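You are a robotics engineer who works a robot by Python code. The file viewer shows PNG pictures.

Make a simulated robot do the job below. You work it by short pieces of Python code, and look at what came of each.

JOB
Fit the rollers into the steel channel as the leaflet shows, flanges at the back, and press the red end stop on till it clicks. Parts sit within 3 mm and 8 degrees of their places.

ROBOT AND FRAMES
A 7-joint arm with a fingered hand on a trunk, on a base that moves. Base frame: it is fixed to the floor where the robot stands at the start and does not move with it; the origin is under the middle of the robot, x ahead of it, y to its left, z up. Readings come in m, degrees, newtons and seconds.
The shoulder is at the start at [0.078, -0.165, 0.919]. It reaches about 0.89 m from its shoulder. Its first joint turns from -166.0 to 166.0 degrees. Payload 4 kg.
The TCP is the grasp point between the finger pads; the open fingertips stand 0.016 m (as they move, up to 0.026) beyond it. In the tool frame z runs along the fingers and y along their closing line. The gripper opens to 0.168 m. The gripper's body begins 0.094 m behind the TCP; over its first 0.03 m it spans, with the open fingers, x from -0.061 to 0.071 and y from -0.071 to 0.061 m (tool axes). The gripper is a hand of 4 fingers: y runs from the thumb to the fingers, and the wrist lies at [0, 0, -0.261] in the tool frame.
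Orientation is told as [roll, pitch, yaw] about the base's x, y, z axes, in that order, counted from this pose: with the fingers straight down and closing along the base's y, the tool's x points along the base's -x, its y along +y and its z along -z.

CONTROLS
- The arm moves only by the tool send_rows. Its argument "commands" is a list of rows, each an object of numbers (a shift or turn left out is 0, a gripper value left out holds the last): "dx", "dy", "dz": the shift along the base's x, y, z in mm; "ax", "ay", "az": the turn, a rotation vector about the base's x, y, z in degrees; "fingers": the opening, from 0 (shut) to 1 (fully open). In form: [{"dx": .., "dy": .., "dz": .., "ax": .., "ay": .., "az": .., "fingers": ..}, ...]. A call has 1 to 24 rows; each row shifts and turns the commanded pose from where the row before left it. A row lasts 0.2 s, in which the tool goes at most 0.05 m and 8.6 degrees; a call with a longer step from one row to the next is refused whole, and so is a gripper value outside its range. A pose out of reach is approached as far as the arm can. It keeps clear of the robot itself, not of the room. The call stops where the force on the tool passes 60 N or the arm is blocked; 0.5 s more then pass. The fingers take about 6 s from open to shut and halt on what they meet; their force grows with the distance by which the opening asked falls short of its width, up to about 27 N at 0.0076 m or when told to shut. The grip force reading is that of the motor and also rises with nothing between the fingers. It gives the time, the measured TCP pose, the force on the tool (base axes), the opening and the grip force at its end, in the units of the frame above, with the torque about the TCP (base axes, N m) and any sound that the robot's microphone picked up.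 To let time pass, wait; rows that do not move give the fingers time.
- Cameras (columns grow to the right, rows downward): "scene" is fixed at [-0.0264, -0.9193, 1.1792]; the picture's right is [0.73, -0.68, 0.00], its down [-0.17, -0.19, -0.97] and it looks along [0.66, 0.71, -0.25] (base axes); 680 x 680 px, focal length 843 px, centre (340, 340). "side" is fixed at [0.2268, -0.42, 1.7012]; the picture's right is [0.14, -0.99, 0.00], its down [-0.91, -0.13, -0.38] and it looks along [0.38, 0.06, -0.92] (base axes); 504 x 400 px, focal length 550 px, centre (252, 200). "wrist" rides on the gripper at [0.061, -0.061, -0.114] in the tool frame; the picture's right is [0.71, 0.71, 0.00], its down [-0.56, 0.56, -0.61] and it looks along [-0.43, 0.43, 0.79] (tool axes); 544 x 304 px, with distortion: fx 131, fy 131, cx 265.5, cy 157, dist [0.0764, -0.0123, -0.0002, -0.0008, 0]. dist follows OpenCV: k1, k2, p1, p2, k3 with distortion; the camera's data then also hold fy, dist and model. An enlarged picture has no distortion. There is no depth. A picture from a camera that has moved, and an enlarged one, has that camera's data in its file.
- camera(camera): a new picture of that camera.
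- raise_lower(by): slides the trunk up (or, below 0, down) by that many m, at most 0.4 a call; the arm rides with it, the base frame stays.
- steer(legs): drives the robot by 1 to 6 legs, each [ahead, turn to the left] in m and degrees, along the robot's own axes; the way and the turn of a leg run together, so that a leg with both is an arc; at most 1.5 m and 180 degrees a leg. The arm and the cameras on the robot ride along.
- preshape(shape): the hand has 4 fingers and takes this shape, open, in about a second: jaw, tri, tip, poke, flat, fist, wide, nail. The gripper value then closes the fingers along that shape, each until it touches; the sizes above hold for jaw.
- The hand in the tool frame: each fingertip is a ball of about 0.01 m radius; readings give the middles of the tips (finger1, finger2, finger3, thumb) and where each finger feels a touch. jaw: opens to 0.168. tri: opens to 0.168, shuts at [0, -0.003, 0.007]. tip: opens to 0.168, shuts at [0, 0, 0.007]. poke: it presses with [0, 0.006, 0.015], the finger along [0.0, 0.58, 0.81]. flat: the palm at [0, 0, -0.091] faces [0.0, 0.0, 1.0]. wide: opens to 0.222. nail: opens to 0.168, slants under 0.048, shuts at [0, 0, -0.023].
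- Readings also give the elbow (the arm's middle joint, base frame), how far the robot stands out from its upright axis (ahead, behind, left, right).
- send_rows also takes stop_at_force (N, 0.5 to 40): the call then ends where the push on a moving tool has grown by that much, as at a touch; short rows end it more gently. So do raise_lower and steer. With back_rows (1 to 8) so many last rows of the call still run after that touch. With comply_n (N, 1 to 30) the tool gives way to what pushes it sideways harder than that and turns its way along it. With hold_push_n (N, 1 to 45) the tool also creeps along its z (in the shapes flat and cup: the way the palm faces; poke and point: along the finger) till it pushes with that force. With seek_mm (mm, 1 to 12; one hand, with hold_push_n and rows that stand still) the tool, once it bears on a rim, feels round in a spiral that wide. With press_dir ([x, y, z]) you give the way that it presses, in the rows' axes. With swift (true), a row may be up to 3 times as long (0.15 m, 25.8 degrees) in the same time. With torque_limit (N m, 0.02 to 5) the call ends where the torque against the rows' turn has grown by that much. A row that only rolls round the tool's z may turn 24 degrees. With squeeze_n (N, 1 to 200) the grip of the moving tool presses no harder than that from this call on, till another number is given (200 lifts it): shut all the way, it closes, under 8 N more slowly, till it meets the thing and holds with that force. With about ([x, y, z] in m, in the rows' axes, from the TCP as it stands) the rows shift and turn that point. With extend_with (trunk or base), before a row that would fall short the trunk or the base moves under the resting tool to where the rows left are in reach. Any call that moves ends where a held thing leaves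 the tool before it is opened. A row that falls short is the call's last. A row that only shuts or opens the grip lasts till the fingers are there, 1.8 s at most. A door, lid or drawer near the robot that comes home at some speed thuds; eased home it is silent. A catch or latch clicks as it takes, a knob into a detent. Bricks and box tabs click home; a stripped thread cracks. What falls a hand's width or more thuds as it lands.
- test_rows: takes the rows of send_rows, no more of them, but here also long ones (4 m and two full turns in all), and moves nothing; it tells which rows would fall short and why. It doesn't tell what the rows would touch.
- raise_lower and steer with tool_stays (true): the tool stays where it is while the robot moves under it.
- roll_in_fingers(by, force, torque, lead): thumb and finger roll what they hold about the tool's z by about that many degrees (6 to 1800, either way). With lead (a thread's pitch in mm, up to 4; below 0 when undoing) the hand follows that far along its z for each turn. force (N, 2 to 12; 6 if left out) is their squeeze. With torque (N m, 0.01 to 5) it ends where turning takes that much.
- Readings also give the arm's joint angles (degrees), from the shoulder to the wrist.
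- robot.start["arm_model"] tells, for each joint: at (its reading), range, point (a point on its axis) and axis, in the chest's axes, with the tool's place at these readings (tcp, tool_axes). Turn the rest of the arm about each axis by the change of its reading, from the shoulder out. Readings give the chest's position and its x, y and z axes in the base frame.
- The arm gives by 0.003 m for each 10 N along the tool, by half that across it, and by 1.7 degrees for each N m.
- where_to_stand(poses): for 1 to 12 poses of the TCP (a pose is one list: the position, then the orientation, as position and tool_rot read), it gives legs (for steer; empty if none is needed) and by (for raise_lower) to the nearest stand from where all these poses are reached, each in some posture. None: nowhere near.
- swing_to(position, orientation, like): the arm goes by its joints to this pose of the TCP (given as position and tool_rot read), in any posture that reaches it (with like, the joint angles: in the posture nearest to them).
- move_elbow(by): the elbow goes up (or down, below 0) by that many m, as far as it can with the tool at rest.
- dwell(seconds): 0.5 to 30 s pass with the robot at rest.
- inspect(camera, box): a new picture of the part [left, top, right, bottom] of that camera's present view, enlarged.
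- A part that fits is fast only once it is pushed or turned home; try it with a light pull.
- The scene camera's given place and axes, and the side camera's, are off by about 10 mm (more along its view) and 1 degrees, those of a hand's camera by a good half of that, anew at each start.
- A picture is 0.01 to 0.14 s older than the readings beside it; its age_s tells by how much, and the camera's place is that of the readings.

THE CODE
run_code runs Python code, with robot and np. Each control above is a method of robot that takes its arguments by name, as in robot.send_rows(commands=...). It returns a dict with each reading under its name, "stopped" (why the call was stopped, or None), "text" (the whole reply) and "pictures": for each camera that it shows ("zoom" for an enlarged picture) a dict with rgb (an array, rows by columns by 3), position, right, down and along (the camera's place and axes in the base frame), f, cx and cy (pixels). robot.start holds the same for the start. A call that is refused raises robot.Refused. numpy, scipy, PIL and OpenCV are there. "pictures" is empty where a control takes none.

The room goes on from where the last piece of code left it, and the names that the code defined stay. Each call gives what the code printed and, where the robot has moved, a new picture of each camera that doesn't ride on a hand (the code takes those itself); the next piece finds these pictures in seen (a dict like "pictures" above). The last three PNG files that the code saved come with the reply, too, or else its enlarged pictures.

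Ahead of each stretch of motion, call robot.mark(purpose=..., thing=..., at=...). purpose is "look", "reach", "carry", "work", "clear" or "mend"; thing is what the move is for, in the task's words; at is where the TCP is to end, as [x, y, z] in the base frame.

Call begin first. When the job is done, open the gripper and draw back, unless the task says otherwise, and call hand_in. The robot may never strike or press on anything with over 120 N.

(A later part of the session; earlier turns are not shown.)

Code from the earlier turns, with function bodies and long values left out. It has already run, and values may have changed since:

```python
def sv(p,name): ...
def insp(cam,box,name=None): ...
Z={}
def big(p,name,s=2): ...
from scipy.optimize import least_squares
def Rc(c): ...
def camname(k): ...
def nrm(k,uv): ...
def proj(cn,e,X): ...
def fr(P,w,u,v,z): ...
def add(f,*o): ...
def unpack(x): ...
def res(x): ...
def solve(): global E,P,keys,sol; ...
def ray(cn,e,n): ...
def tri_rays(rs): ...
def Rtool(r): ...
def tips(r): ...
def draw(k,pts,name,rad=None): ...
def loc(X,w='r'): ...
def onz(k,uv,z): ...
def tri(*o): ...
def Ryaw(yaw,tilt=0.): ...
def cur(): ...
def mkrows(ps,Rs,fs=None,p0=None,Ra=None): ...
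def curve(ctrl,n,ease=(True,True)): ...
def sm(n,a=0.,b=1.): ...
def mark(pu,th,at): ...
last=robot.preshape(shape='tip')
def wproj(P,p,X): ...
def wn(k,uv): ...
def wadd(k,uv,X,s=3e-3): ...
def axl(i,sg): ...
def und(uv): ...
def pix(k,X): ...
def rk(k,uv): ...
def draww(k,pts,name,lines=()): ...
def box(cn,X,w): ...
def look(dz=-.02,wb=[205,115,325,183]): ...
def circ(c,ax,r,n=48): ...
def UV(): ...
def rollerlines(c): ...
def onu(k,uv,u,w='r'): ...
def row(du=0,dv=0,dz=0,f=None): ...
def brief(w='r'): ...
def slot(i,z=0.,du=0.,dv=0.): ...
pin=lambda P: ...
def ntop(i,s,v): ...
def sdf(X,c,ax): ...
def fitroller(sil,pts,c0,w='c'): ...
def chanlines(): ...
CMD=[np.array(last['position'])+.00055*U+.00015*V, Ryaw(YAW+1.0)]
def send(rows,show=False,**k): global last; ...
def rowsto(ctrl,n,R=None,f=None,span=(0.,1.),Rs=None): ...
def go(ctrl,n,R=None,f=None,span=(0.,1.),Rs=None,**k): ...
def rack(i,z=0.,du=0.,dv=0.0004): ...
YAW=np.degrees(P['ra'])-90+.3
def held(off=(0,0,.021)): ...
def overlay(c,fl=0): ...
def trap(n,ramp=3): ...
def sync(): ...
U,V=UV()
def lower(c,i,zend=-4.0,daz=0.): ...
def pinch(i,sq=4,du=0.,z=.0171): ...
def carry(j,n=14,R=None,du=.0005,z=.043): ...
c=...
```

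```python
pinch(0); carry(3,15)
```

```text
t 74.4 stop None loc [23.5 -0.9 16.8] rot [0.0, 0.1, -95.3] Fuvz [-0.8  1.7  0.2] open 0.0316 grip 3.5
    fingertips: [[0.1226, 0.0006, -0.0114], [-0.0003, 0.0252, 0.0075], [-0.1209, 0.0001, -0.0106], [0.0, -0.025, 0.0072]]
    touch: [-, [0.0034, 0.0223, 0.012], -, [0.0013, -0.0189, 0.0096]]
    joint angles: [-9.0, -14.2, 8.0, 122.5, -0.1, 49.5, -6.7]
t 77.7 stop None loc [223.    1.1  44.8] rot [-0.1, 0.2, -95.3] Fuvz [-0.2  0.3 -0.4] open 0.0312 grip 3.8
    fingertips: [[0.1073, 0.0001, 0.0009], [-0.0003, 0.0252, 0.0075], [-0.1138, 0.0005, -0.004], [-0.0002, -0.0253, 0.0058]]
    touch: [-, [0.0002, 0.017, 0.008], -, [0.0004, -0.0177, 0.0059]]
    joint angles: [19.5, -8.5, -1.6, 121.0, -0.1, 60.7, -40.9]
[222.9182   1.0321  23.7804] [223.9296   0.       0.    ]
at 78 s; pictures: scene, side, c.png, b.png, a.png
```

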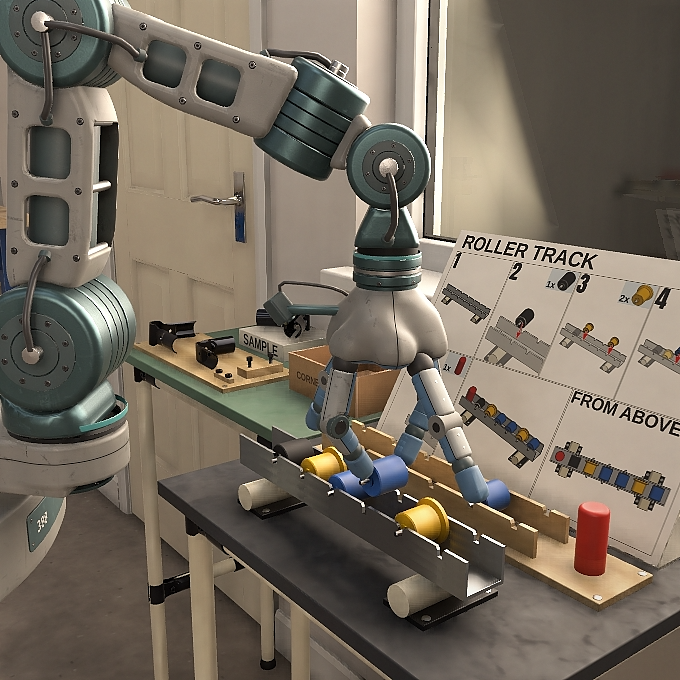

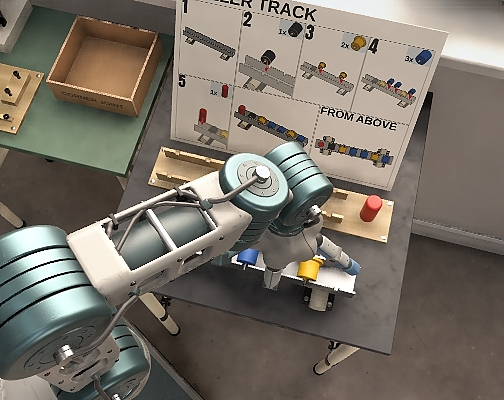

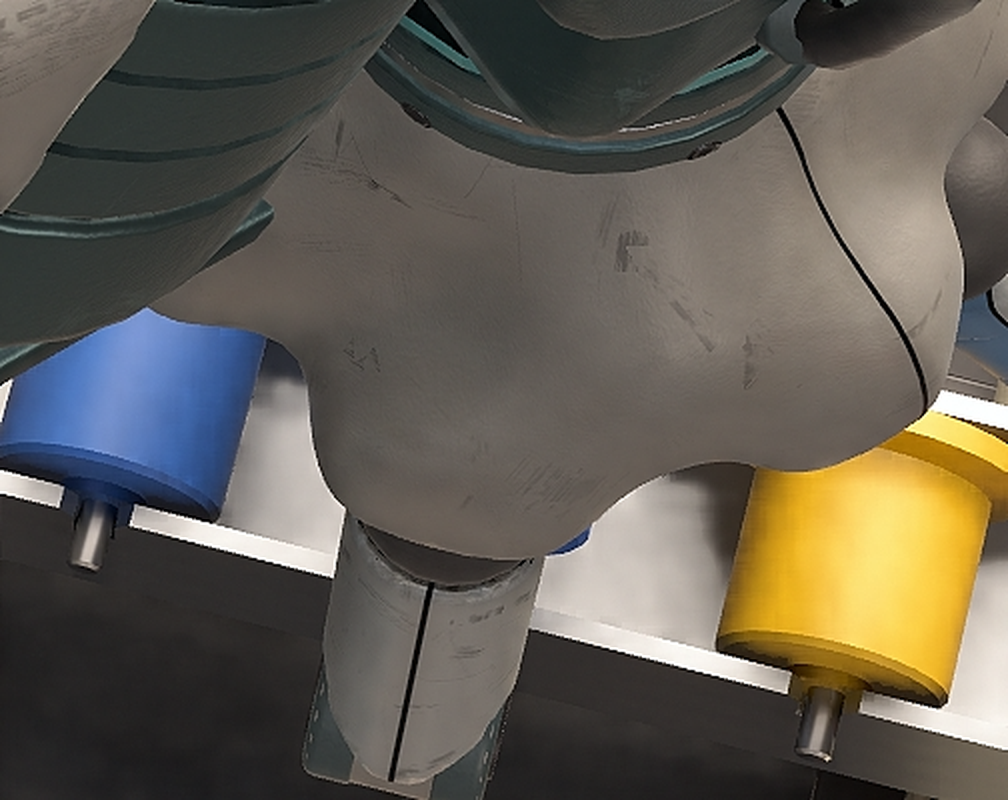

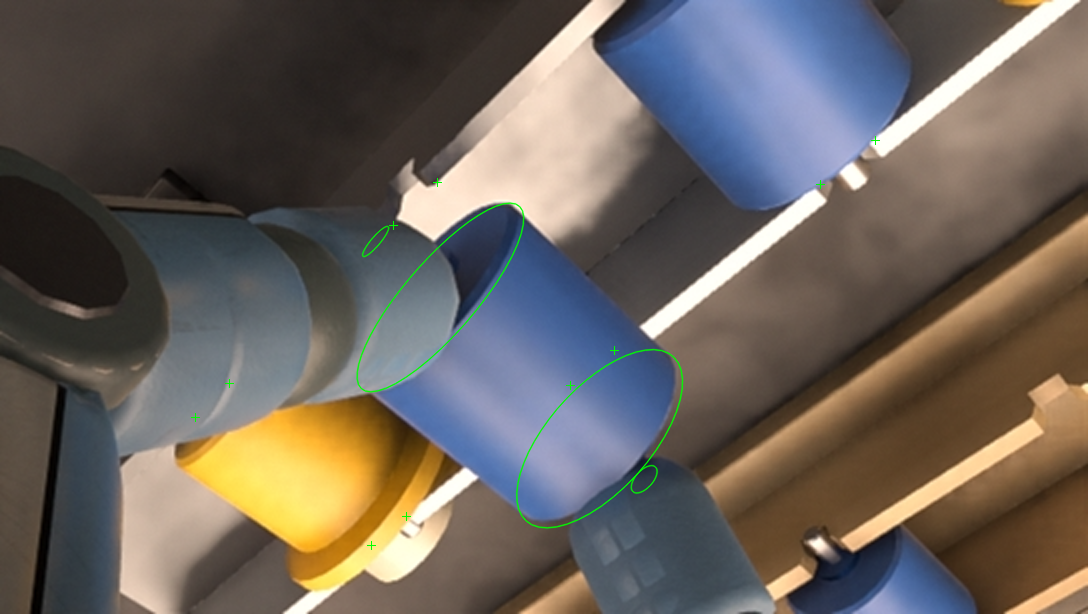

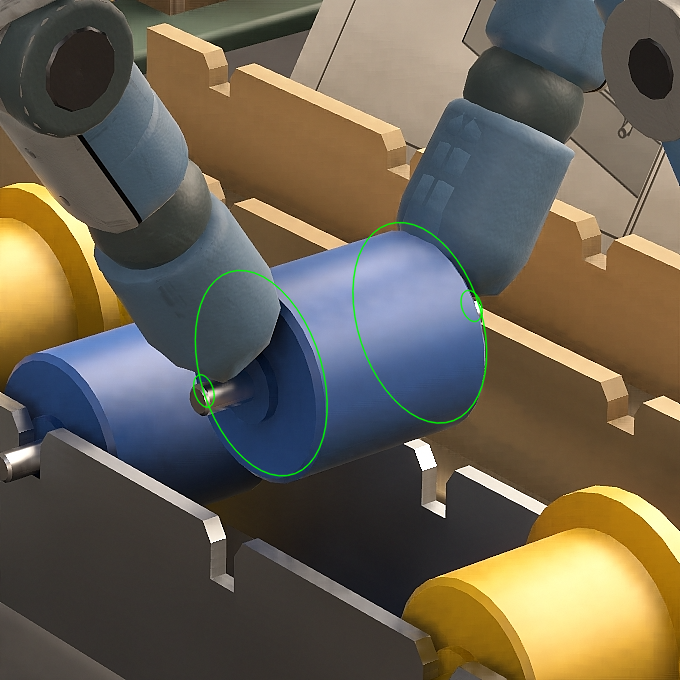

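```python
c=fitroller([('c',u) for u in [(330,248),(380,452),(282,483),(485,370)]]+[('s',u) for u in [(590,530),(560,554)]]+[('w',u) for u in [(508,204),(600,289),(677,380),(545,522),(440,446)]],[('c',(199,399),-1)],held())
lower(c,3,-3.8)
```

```text
roller [223.2   0.8  22.8] ang [2.3 1.3] res [ 0.   0.  -0.  -0.2 -0.  -0.2 -0.5 -0.4 -0.2 -0.3 -0.4  0.   0.   0.1
  0.2  0.1]
t 78.9 stop None loc [224.9  -0.1  30.5] rot [0.1, 0.1, -95.4] Fuvz [-0.8  0.1 -0.4] open 0.0312 grip 3.9
    fingertips: [[0.1073, 0.0001, 0.0009], [-0.0003, 0.0252, 0.0075], [-0.1138, 0.0005, -0.004], [-0.0002, -0.0253, 0.0058]]
    touch: [-, [-0.0001, 0.0169, 0.0071], -, [0.0002, -0.0174, 0.0051]]
    joint angles: [19.7, -8.5, -0.3, 122.6, 0.0, 57.7, -41.1]
residual [-1.1875  0.4247 -8.5316]
t 80.2 stop None loc [223.9   0.6  17. ] rot [-0.1, 0.1, -95.2] Fuvz [-0.3  1.1  0.4] open 0.0312 grip 3.8
    fingertips: [[0.1073, 0.0001, 0.0009], [-0.0003, 0.0252, 0.0075], [-0.1138, 0.0005, -0.004], [-0.0002, -0.0253, 0.0058]]
    touch: [[0.1042, -0.0004, 0.0073], [0.0001, 0.016, 0.0064], -, [0.0, -0.0171, 0.0055]]
    joint angles: [19.6, -8.5, 1.1, 124.0, -0.1, 55.0, -41.0]
at 80 s; pictures: scene, side, a.png, b.png
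```

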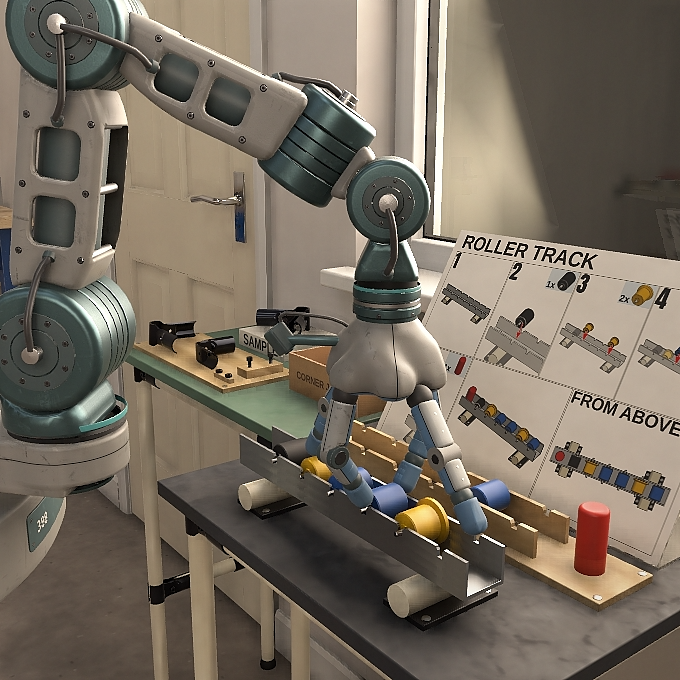

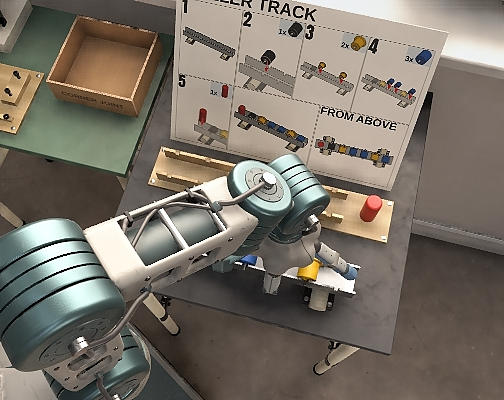

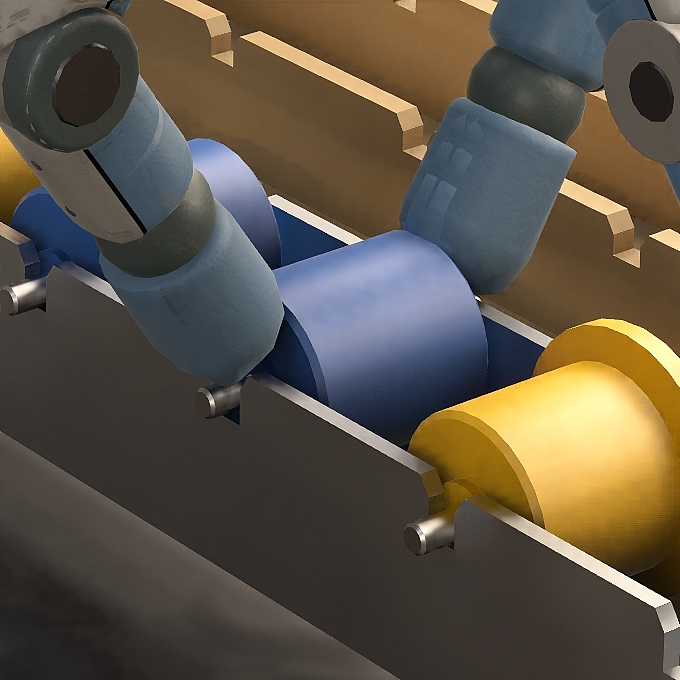

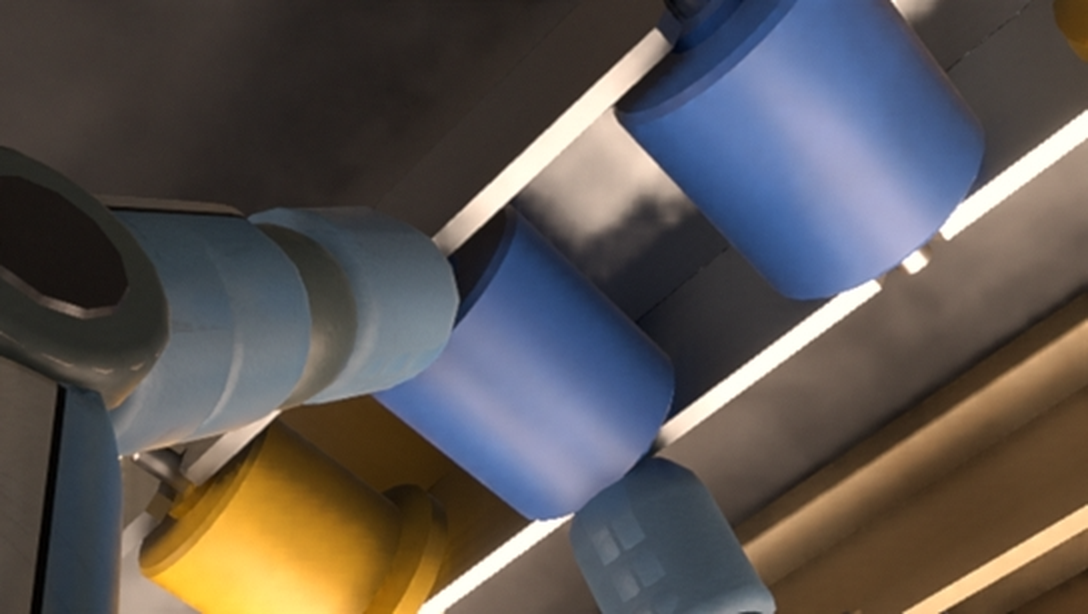

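```python
mark('clear','blue roller',slot(3,.045))
send([row(f=.042)]); sync()
mark('reach','blue roller',rack(4,.017,-.002))
rows=rowsto([CMD[0]+[0,0,.06],rack(4,.12,-.002),rack(4,.0188,-.002,-.0005)],15,Ryaw(YAW,-14),span=(.25,.72))
t=robot.test_rows(commands=rows)['text']; print(t)
import ast
tp=ast.literal_eval(t.split('(base frame): ')[1].split('\n')[0]); print([loc(x) for x in tp])
assert t.startswith('every') and loc(tp[2])[2]>50
send(rows); brief(); print(loc(rack(4,.0172,-.002))); look()
Z['cx']=insp('scene',[440,400,650,610],'c.png')
```

```text
every row is in reach
fingertips at the last pose, as now bent (base frame): [[0.622, -0.341, 0.809], [0.641, -0.449, 0.829], [0.601, -0.553, 0.867], [0.581, -0.443, 0.828]]
[array([149.5221,  -0.268 ,  -6.5593]), array([255.1003,  29.3672,  13.4407]), array([362.5596,  -0.1031,  51.4407]), array([255.0906, -30.9321,  12.4407])]
t 84.6 stop None loc [253.1  -0.5  19.2] rot [0.2, -14.2, -95.7] Fuvz [ 1.2 -0.1 -0.1] open 0.0401 grip 0.2
    fingertips: [[0.1242, 0.0002, -0.0132], [0.0006, 0.0298, 0.0072], [-0.1237, 0.0002, -0.0125], [0.0, -0.03, 0.0071]]
    joint angles: [6.4, -13.7, 19.6, 108.4, 18.4, 44.7, -36.2]
[253.7259   0.4     17.2   ]
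at 85 s; pictures: scene, side, a.png, b.png, c.png
```

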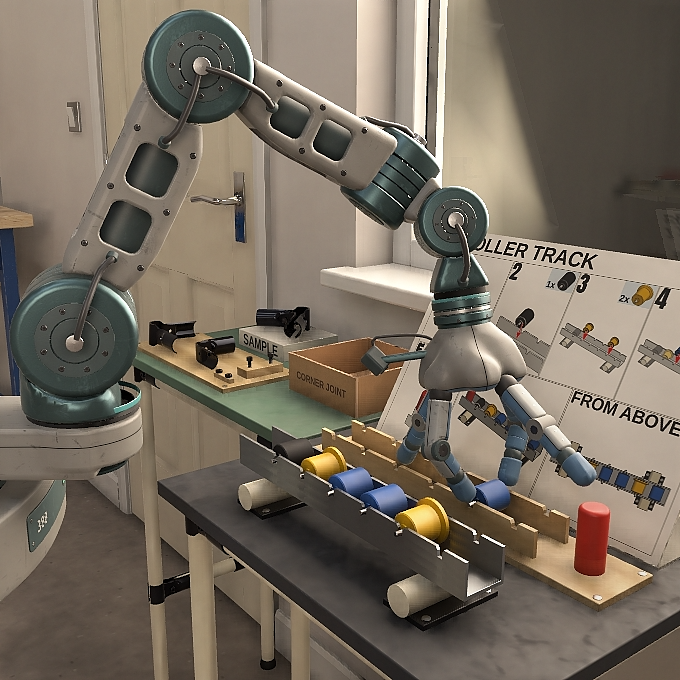

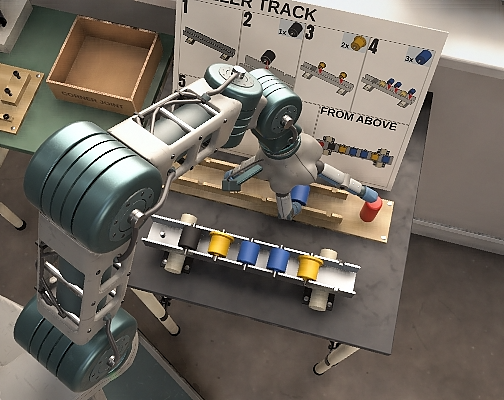

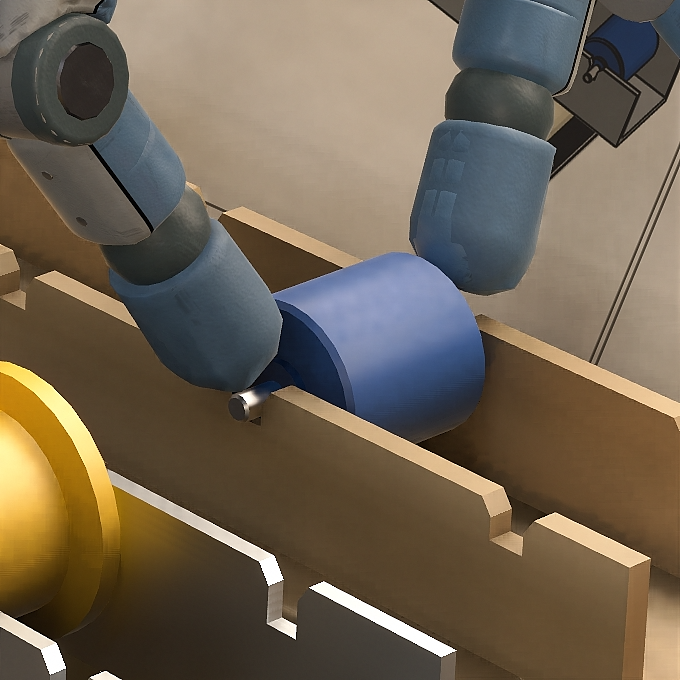

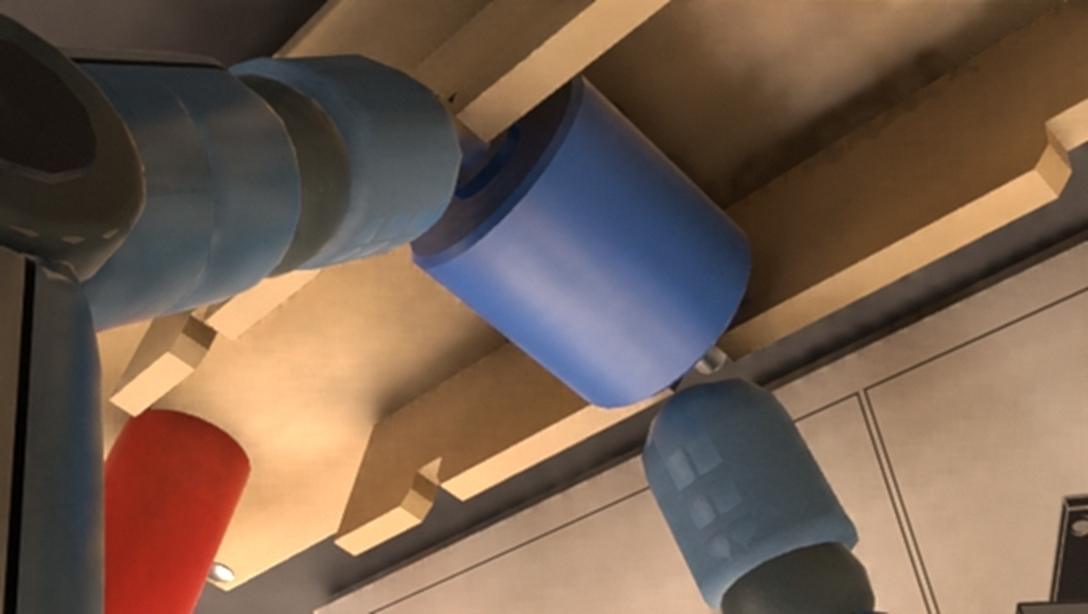

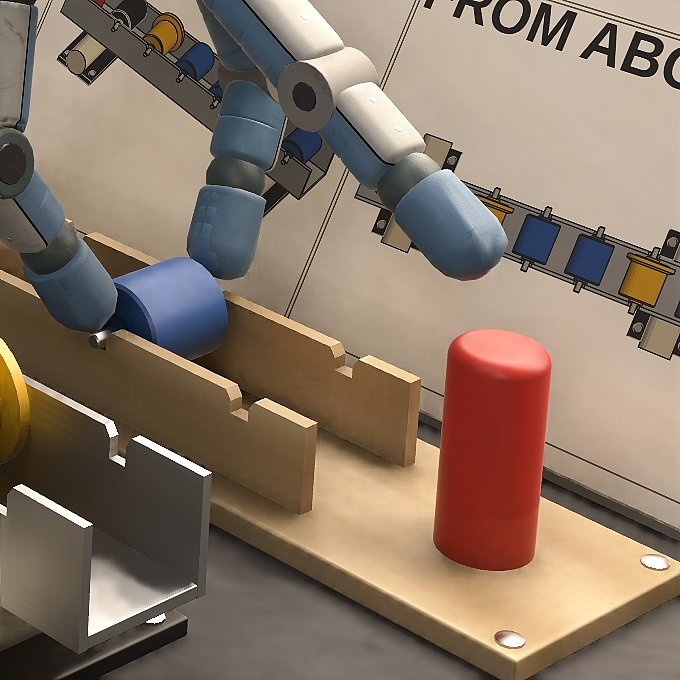

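```python
pinch(4,du=-.002,z=.0172); carry(5,14,Ryaw(YAW),du=.0035)
```

```text
t 85.8 stop None loc [254.5  -0.5  16.9] rot [0.2, -14.2, -95.7] Fuvz [0.4 1.  0.4] open 0.0326 grip 3.7
    fingertips: [[0.1185, 0.0003, -0.007], [0.0004, 0.0239, 0.0057], [-0.1182, -0.0005, -0.0066], [0.0005, -0.0251, 0.0061]]
    touch: [-, [0.0, 0.0176, 0.006], -, [0.0, -0.0169, 0.0059]]
    joint angles: [6.5, -13.6, 20.0, 108.3, 18.3, 44.4, -36.2]
t 88.9 stop None loc [326.2   1.2  44.1] rot [0.0, -0.3, -95.2] Fuvz [ 0.2 -0.1  0.1] open 0.0324 grip 4.5
    fingertips: [[0.107, 0.0002, 0.0001], [0.0004, 0.0239, 0.0057], [-0.107, 0.0002, 0.0003], [0.0005, -0.0251, 0.0061]]
    touch: [-, [-0.0003, 0.0169, 0.0056], -, [-0.0005, -0.0171, 0.006]]
    joint angles: [24.7, -4.0, 13.7, 102.4, 0.4, 63.6, -51.2]
[326.3064   1.1932  23.0805] [323.6043  -0.       0.    ]
at 89 s; pictures: scene, side, c.png, b.png, a.png
```

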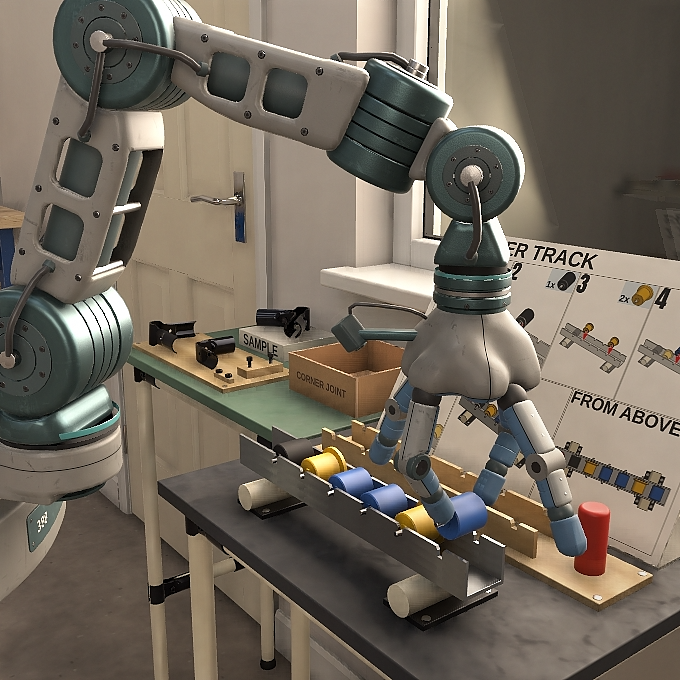

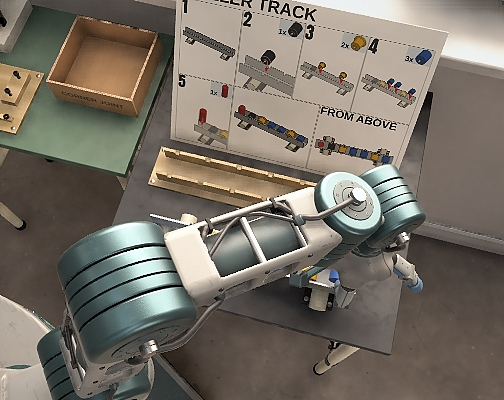

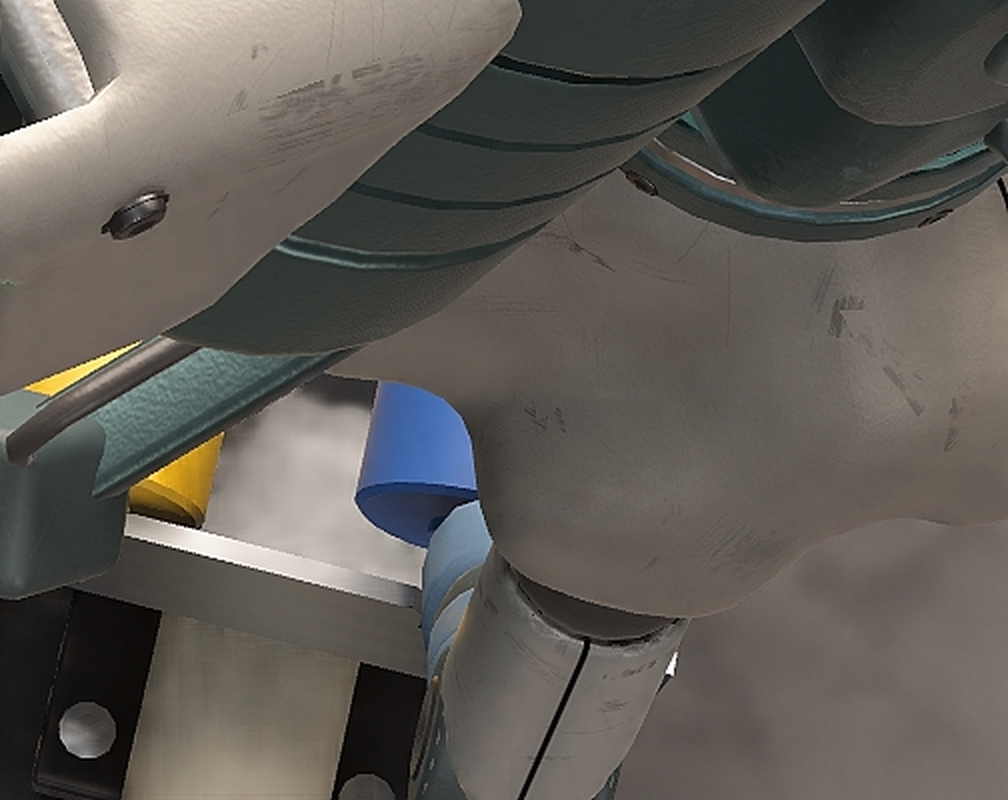

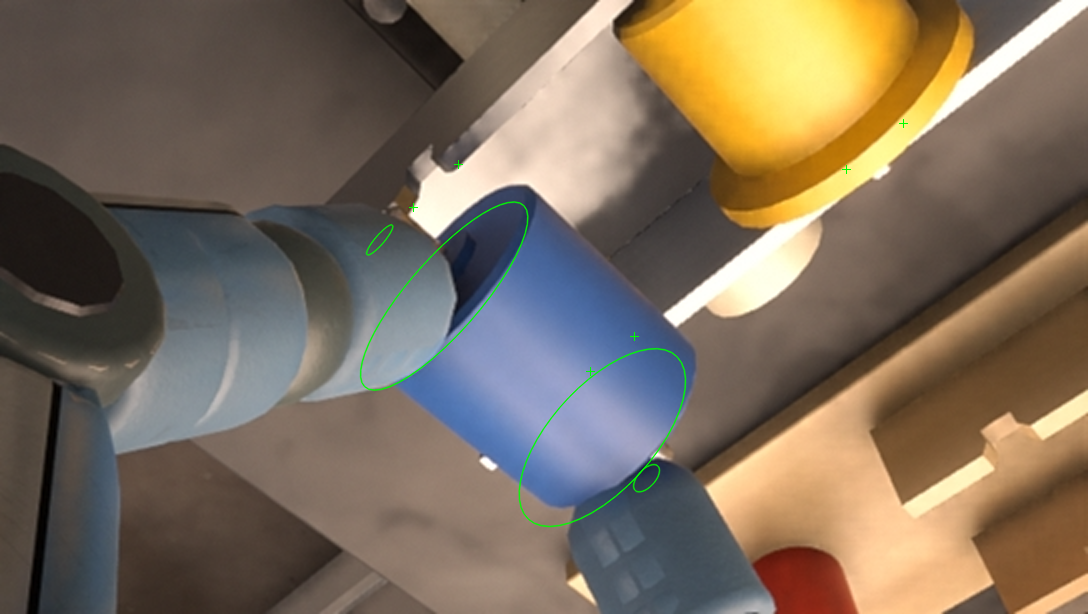

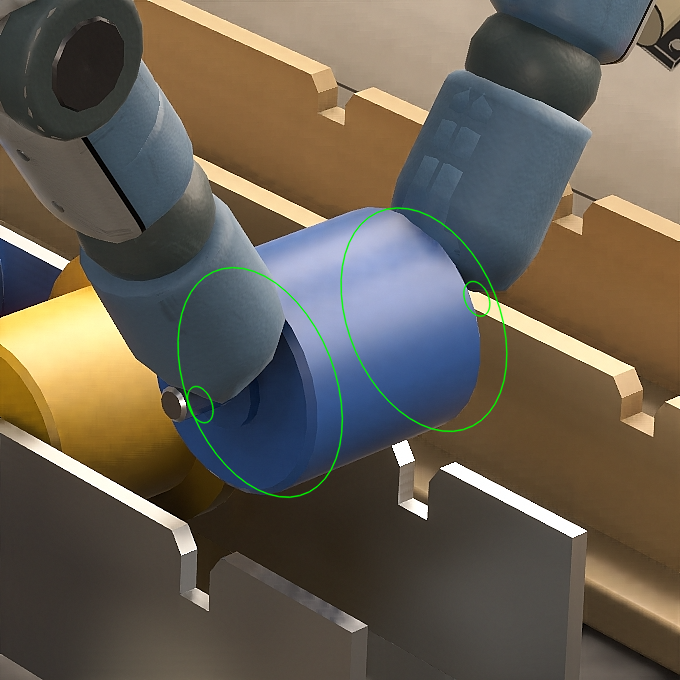

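```python
c=fitroller([('c',u) for u in [(300,229),(360,458),(268,494),(480,350)]]+[('s',u) for u in [(379,385),(358,485),(400,540)]]+[('w',u) for u in [(520,185),(620,268),(695,362),(560,507),(450,423)]],[('c',(171,404),-1)],held())
lower(c,5,-2.8)
```

```text
roller [323.   -0.2  22.7] ang [1.8 1.5] res [-0.1 -0.   0.  -0.3  0.4 -0.1  0.4 -1.  -0.2 -0.3 -0.  -0.3 -0.   0.1
  0.1  0.2  0.1]
t 90.2 stop None loc [327.1   0.1  30.6] rot [0.0, -0.4, -95.1] Fuvz [ 0.2 -0.4 -0.4] open 0.0324 grip 4.3
    fingertips: [[0.107, 0.0002, 0.0001], [0.0004, 0.0239, 0.0057], [-0.107, 0.0002, 0.0003], [0.0005, -0.0251, 0.0061]]
    touch: [-, [-0.0001, 0.0164, 0.0052], -, [-0.0007, -0.0174, 0.0066]]
    joint angles: [24.7, -4.0, 14.6, 104.2, 0.4, 60.9, -51.1]
residual [-0.2909  1.3155 -9.1769]
t 91.6 stop None loc [327.4   3.5  17.9] rot [0.0, -0.1, -95.2] Fuvz [ 0.9 -0.7  0.5] open 0.0325 grip 4.8
    fingertips: [[0.1081, -0.0001, -0.0004], [0.0004, 0.0239, 0.0057], [-0.107, 0.0002, 0.0003], [0.0005, -0.0251, 0.0061]]
    touch: [[0.1071, -0.0004, 0.0064], [0.0002, 0.0166, 0.0055], -, [-0.0002, -0.0163, 0.0063]]
    joint angles: [24.6, -3.9, 16.0, 104.9, 0.0, 59.0, -50.8]
at 92 s; pictures: scene, side, a.png, b.png
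```

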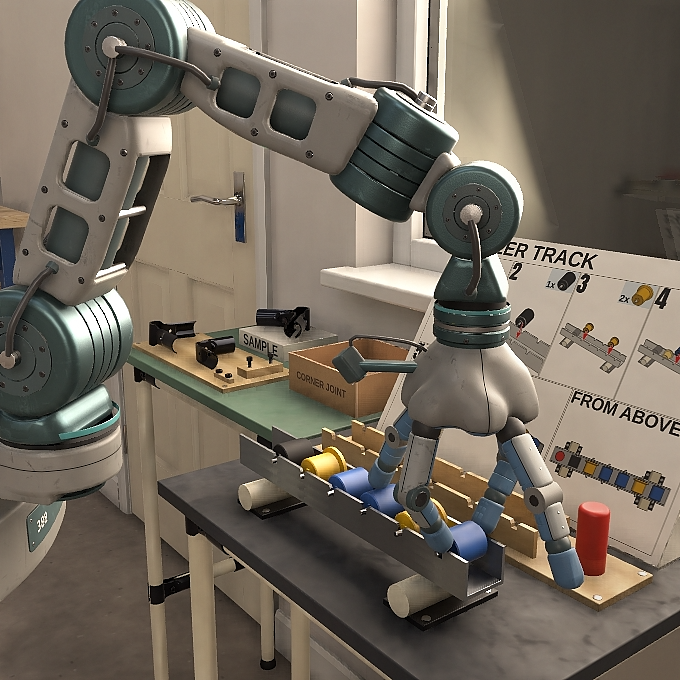

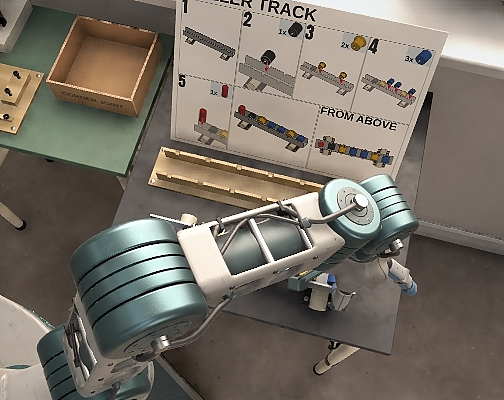

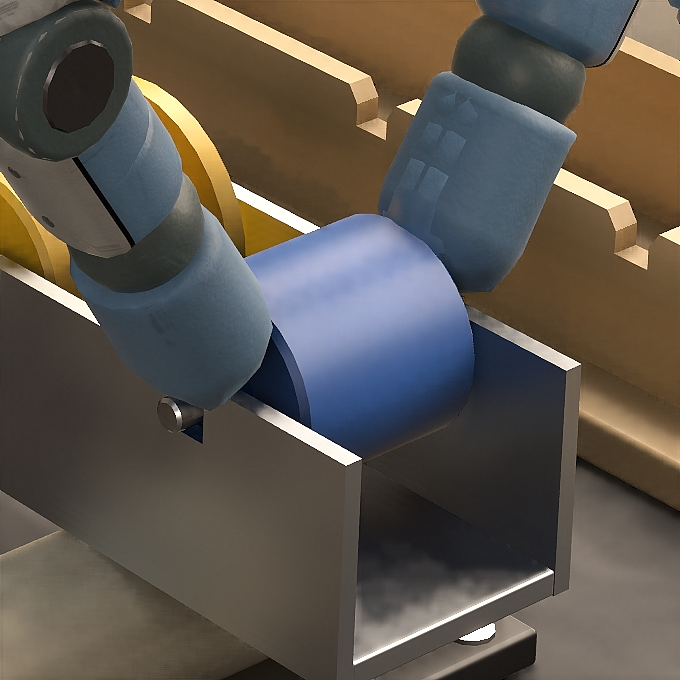

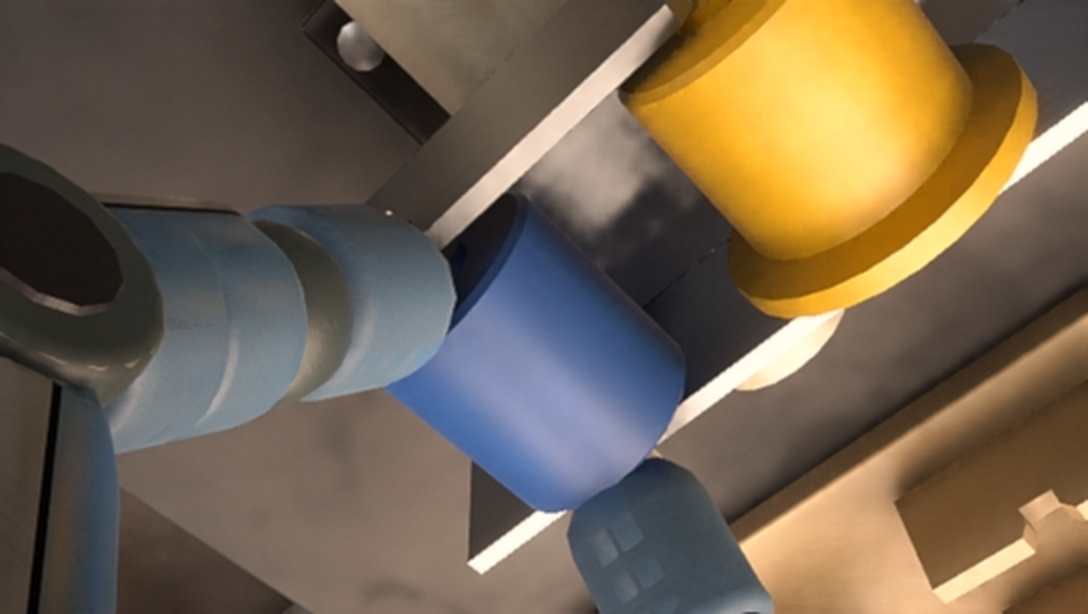

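```python
def sdfs(X,c,ax,R,H):
    d=X-c; a=d@ax; r=np.sqrt(np.maximum((d*d).sum(-1)-a*a,0))
    qx=r-(R-.004); qy=a-(H-.004)
    top=np.hypot(np.maximum(qx,0),np.maximum(qy,0))+np.minimum(np.maximum(qx,qy),0)-.004
    return np.maximum(top,-a)
def fitstop(sil,c0,w,RH=None):
    rays=[rk(k,uv) for k,uv in sil]
    def f(x):
        ax=np.array([0,0,1.])+x[3]*U+x[4]*V; ax/=np.linalg.norm(ax); R,H=RH or x[5:]
        r=[]
        for o,d in rays:
            t=(x[:3]+.03*ax-o)@d+np.linspace(-.05,.05,2001); r.append(sdfs(o+t[:,None]*d,x[:3],ax,R,H).min()*1e3)
        return np.r_[r,x[3:5]*(3 if RH else 300)]
    s=least_squares(f,np.r_[c0,0,0,[] if RH else [.0145,.06]],x_scale=1e-3)
    print('stop bottom',np.round(loc(s.x[:3],w),1),'lean',np.round(np.degrees(s.x[3:5]),1),s.x[5:],'res',np.round(s.fun,1)); return s.x
xs=fitstop([('c6',u) for u in [(281,140),(262,390),(438,150),(415,410),(355,81),(345,442)]]+[('s6',u) for u in [(645,250),(577,385),(835,322),(745,465),(745,180),(665,505)]],fr(P,'r',.38,0,-.028),'r')
SB=xs[:3].copy(); RH=tuple(xs[5:]); GR=SB+[0,0,RH[1]-.005]; print(loc(GR))
mark('clear','blue roller',slot(5,.06))
send([row(0,-1,0),row(f=.042)]+[row(0.2*d,0.2*d,d) if i>1 else row(dz=d) for i,d in enumerate((4,10,14,12,6))]); brief('c')
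mark('reach','red end stop',GR)
last=robot.preshape(shape='jaw'); brief('c'); sync()
go([GR+[-.04,0,.07],GR+[0,0,.06],GR+[0,0,.032]],20,Ryaw(YAW),f=.044,squeeze_n=200); brief(); look(-.03)
Z['cx']=insp('scene',box('scene',slot(5),114),'c.png')
```

```text
stop bottom [380.8   2.8 -27.7] lean [-0. -0.] [0.0139 0.0617] res [ 0.2 -0.   0.   0.1 -0.  -0.   0.1 -0.3 -0.  -0.2  0.   0.1 -0.  -0. ]
[380.841    2.7674  28.939 ]
t 94.0 stop None loc [333.3   7.3  64.1] rot [0.0, -0.3, -95.2] Fuvz [ 1.4 -0.4 -0.5] open 0.0415 grip 0.0
    fingertips: [[0.1236, 0.0001, -0.0135], [0.0008, 0.0305, 0.0073], [-0.1241, -0.0004, -0.0116], [0.0002, -0.0304, 0.007]]
    joint angles: [24.5, -3.7, 14.2, 97.5, 0.4, 68.1, -51.2]
t 94.9 stop None loc [333.3   6.9  63.8] rot [0.0, -0.2, -95.2] Fuvz [0.4 1.  0.2] open 0.1667 grip 0.1
    fingertips: [[0.0949, 0.0, 0.0055], [0.0004, 0.0928, 0.0071], [-0.095, 0.0006, 0.0065], [0.0011, -0.0913, 0.0074]]
    joint angles: [24.5, -3.7, 14.2, 97.6, 0.4, 68.0, -51.2]
t 101.3 stop None loc [380.8   3.   60. ] rot [-0.1, -0.1, -95.2] Fuvz [-0.2 -0.7 -0.6] open 0.0434 grip 0.0
    fingertips: [[0.0312, -0.0004, 0.0071], [-0.0003, 0.032, 0.0073], [-0.0316, -0.0005, 0.0054], [0.0, -0.0306, 0.0065]]
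    joint angles: [17.1, -4.0, 40.7, 63.8, 0.7, 75.5, -43.7]
at 101 s; pictures: scene, side, a.png, b.png, c.png
```

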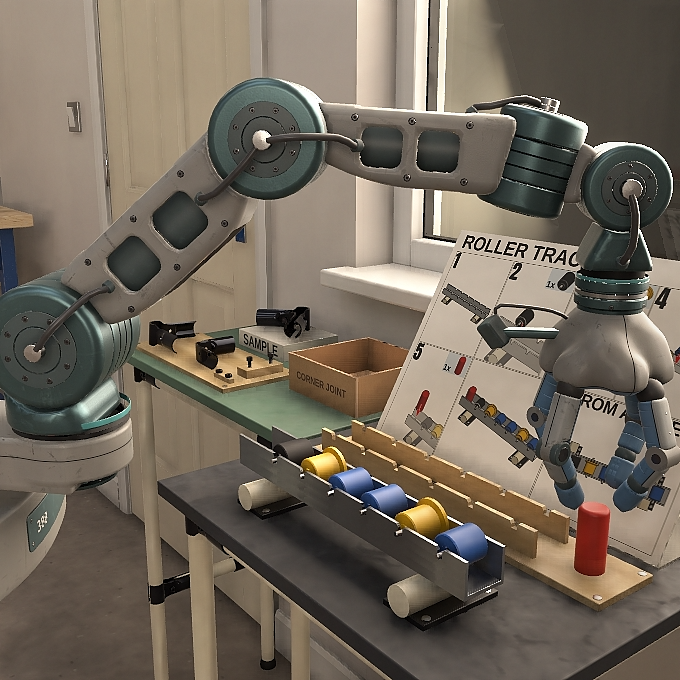

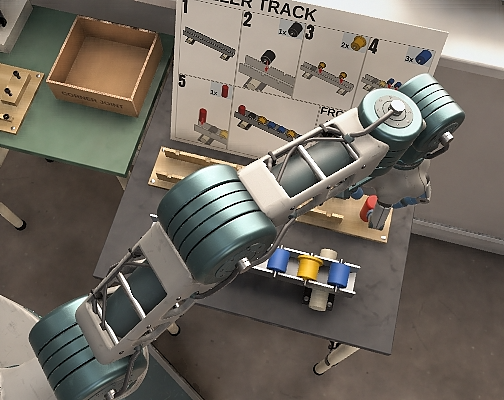

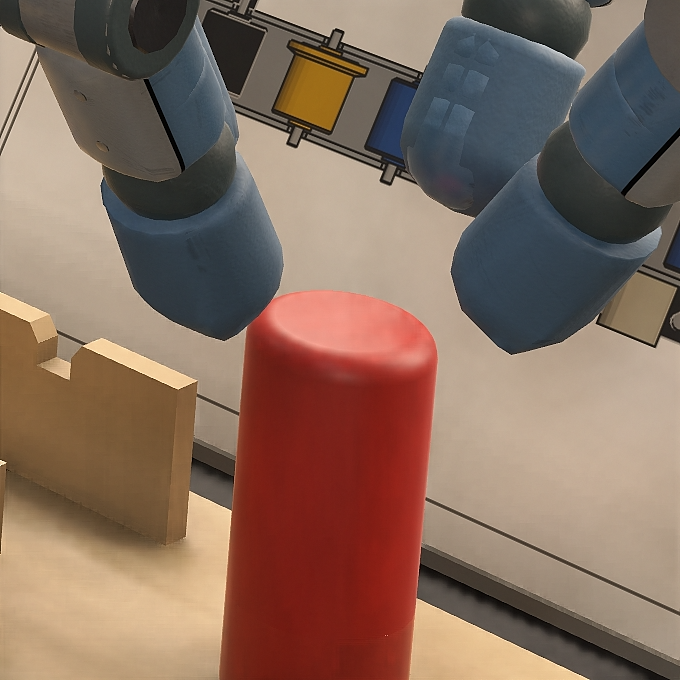

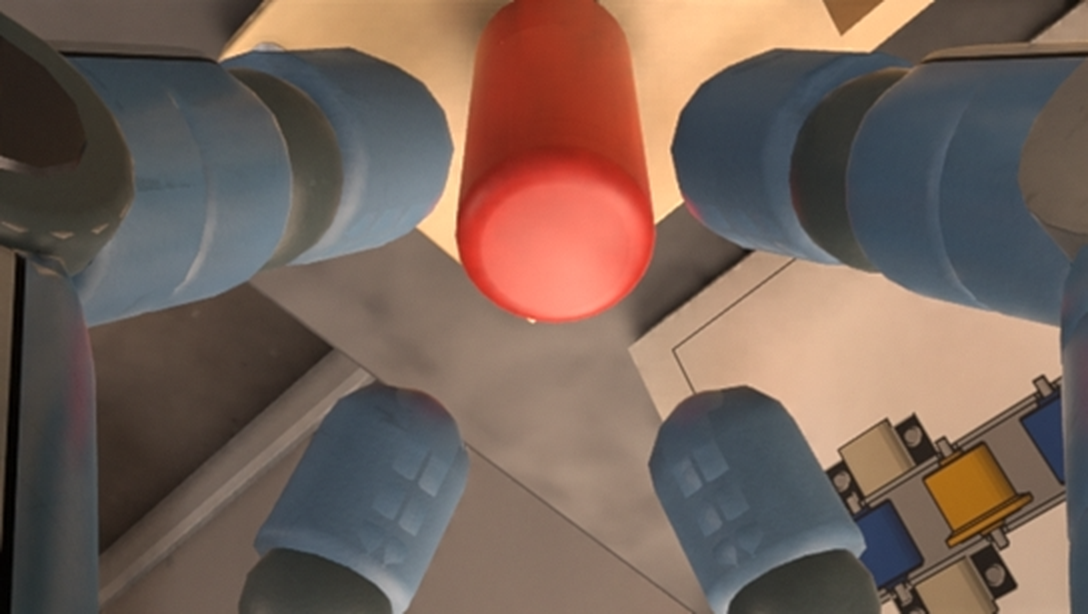

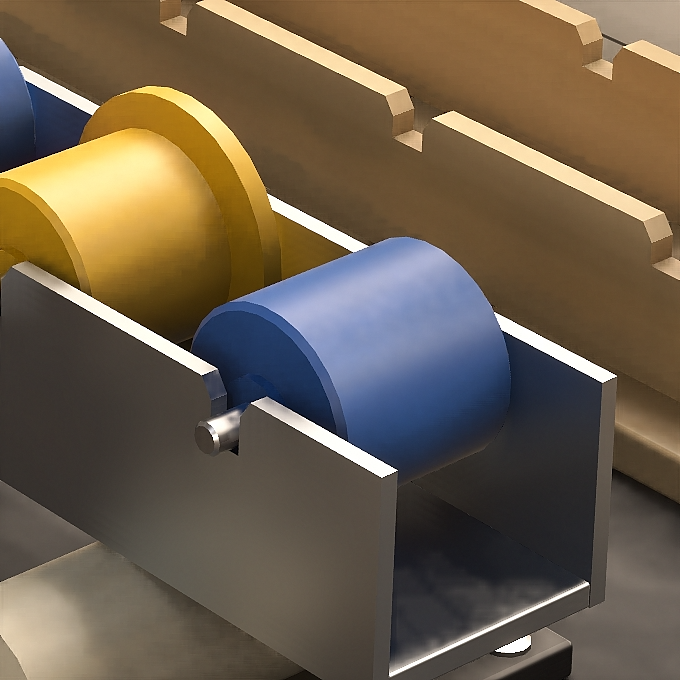

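```python
sync(); go([GR+[0,0,.0005]],6,f=.036); brief()
send([row(f=0)],squeeze_n=15); brief(); look(-.025)
sync()
def pinat(z,du=0,dv=0): return fr(P,'c',P['pu']+du,dv,z)
DOFF=last['position'][2]-SB[2]; print(DOFF)
ctrl=[CMD[0]+[0,0,.04],CMD[0]+[0,0,.085]-.02*U,pinat(DOFF+.035,.03,.03),pinat(DOFF+.025),pinat(DOFF+.004)]
print([np.round(loc(p-[0,0,DOFF],'c')) for p in curve([CMD[0]]+ctrl,20)])
print(robot.test_rows(commands=rowsto(ctrl,20)+[row(dz=-20),row(dz=-22)])['text'])
```

```text
t 102.7 stop None loc [380.2   2.6  30.3] rot [-0.1, -0.1, -95.2] Fuvz [-0.4 -0.1  0.9] open 0.0365 grip 0.0
    fingertips: [[0.0267, -0.0002, 0.0065], [-0.0003, 0.0268, 0.0067], [-0.0279, 0.0001, 0.0066], [0.0, -0.0271, 0.0067]]
    joint angles: [17.2, -4.2, 42.2, 67.2, 0.5, 70.6, -43.5]
t 104.2 stop None loc [380.2   2.6  30.4] rot [-0.1, -0.1, -95.2] Fuvz [-0.1 -0.4  0.1] open 0.0231 grip 10.7
    mean force: [-0.04, -0.03, 0.08]
    fingertips: [[0.0199, -0.0007, 0.0074], [0.0, 0.0211, 0.0068], [-0.0207, -0.0001, 0.0071], [-0.0004, -0.021, 0.0053]]
    touch: [[0.0134, 0.0007, 0.0069], [-0.0011, 0.0141, 0.0071], [-0.0141, -0.0008, 0.0072], [0.0013, -0.0128, 0.007]]
    joint angles: [17.2, -4.2, 42.2, 67.3, 0.5, 70.6, -43.5]
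0.05817207423447934
[array([356., 137., -56.]), array([355., 137., -48.]), array([354., 137., -36.]), array([349., 136., -19.]), array([337., 133.,  -2.]), array([316., 127.,  10.]), array([290., 118.,  18.]), array([262., 108.,  23.]), array([232.,  97.,  26.]), array([202.,  85.,  29.]), array([171.,  73.,  30.]), array([142.,  61.,  31.]), array([114.,  49.,  31.]), array([88., 38., 31.]), array([66., 26., 30.]), array([47., 16., 27.]), array([34.,  7., 22.]), array([26.,  1., 14.]), array([25.,  0.,  7.]), array([25.,  0.,  4.])]
every row is in reach
fingertips at the last pose, as now bent (base frame): [[0.501, -0.209, 0.859], [0.52, -0.23, 0.859], [0.497, -0.249, 0.859], [0.479, -0.227, 0.86]]
at 104 s; pictures: scene, side, a.png, b.png
```

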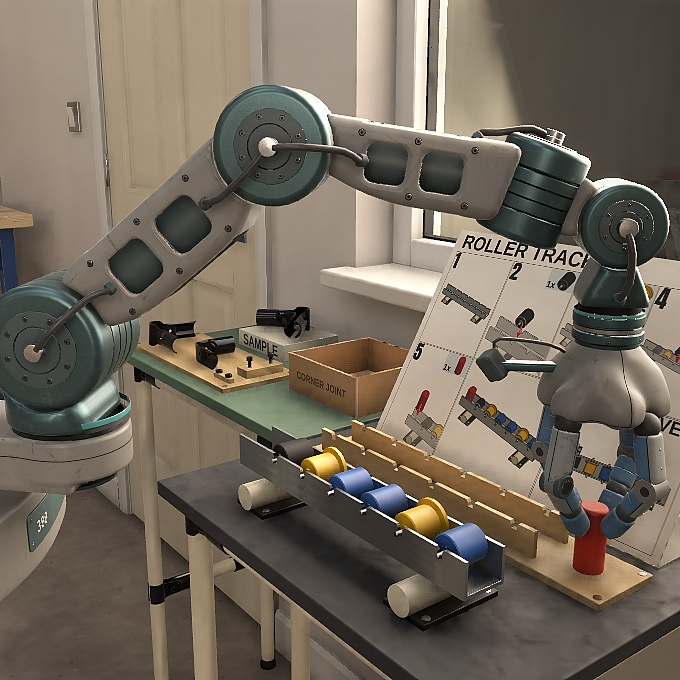

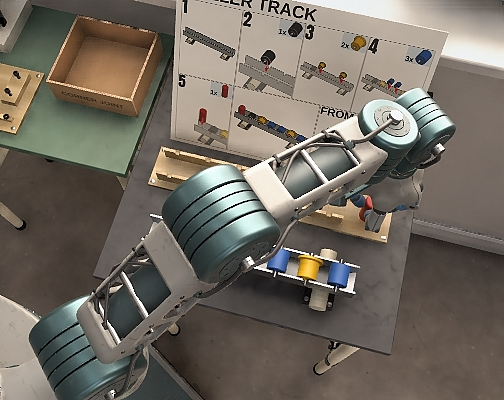

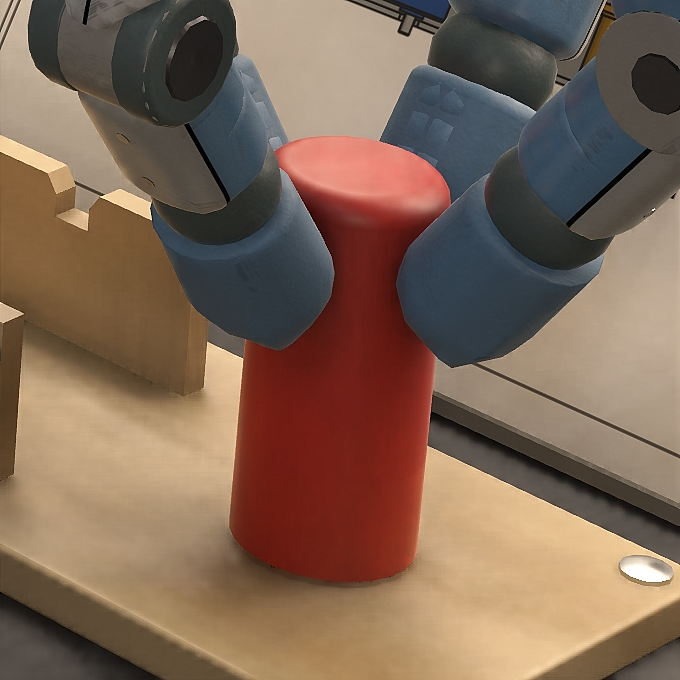

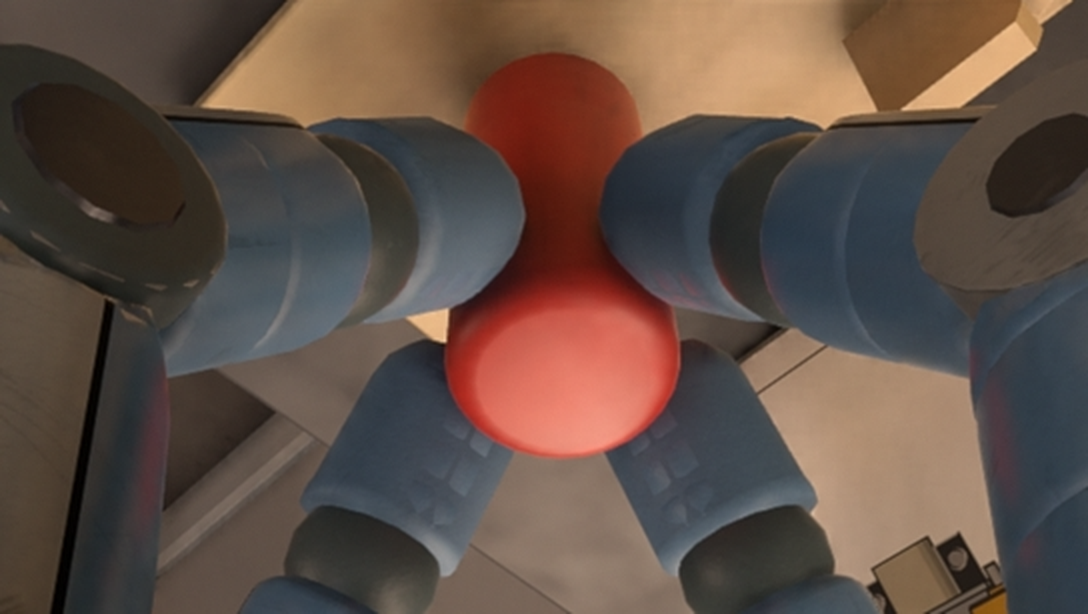

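```python
mark('carry','red end stop',pinat(DOFF-.0318))
go(ctrl,20); brief('c'); print(loc(pinat(0),'c'))
look(-.045,wb=[215,85,325,175])
Z['s']=insp('side',box('side',pinat(.02),84)); big(Z['s'],'c.png')
```

```text
t 108.7 stop None loc [25.3  1.5 61.5] rot [-0.1, -0.1, -95.2] Fuvz [ 0.1 -0.1 -0.1] open 0.024 grip 14.9
    fingertips: [[0.0203, 0.0001, 0.0057], [0.0, 0.021, 0.0064], [-0.0213, -0.0001, 0.0062], [-0.0004, -0.021, 0.0053]]
    touch: [[0.0134, -0.0001, 0.0063], [0.0006, 0.0139, 0.0063], [-0.014, 0.0002, 0.0056], [-0.0004, -0.0128, 0.0057]]
    joint angles: [-0.7, -17.4, -26.7, 140.0, 0.4, 66.8, -12.3]
[24.8673  0.      0.    ]
at 109 s; pictures: scene, side, a.png, b.png, c.png
```

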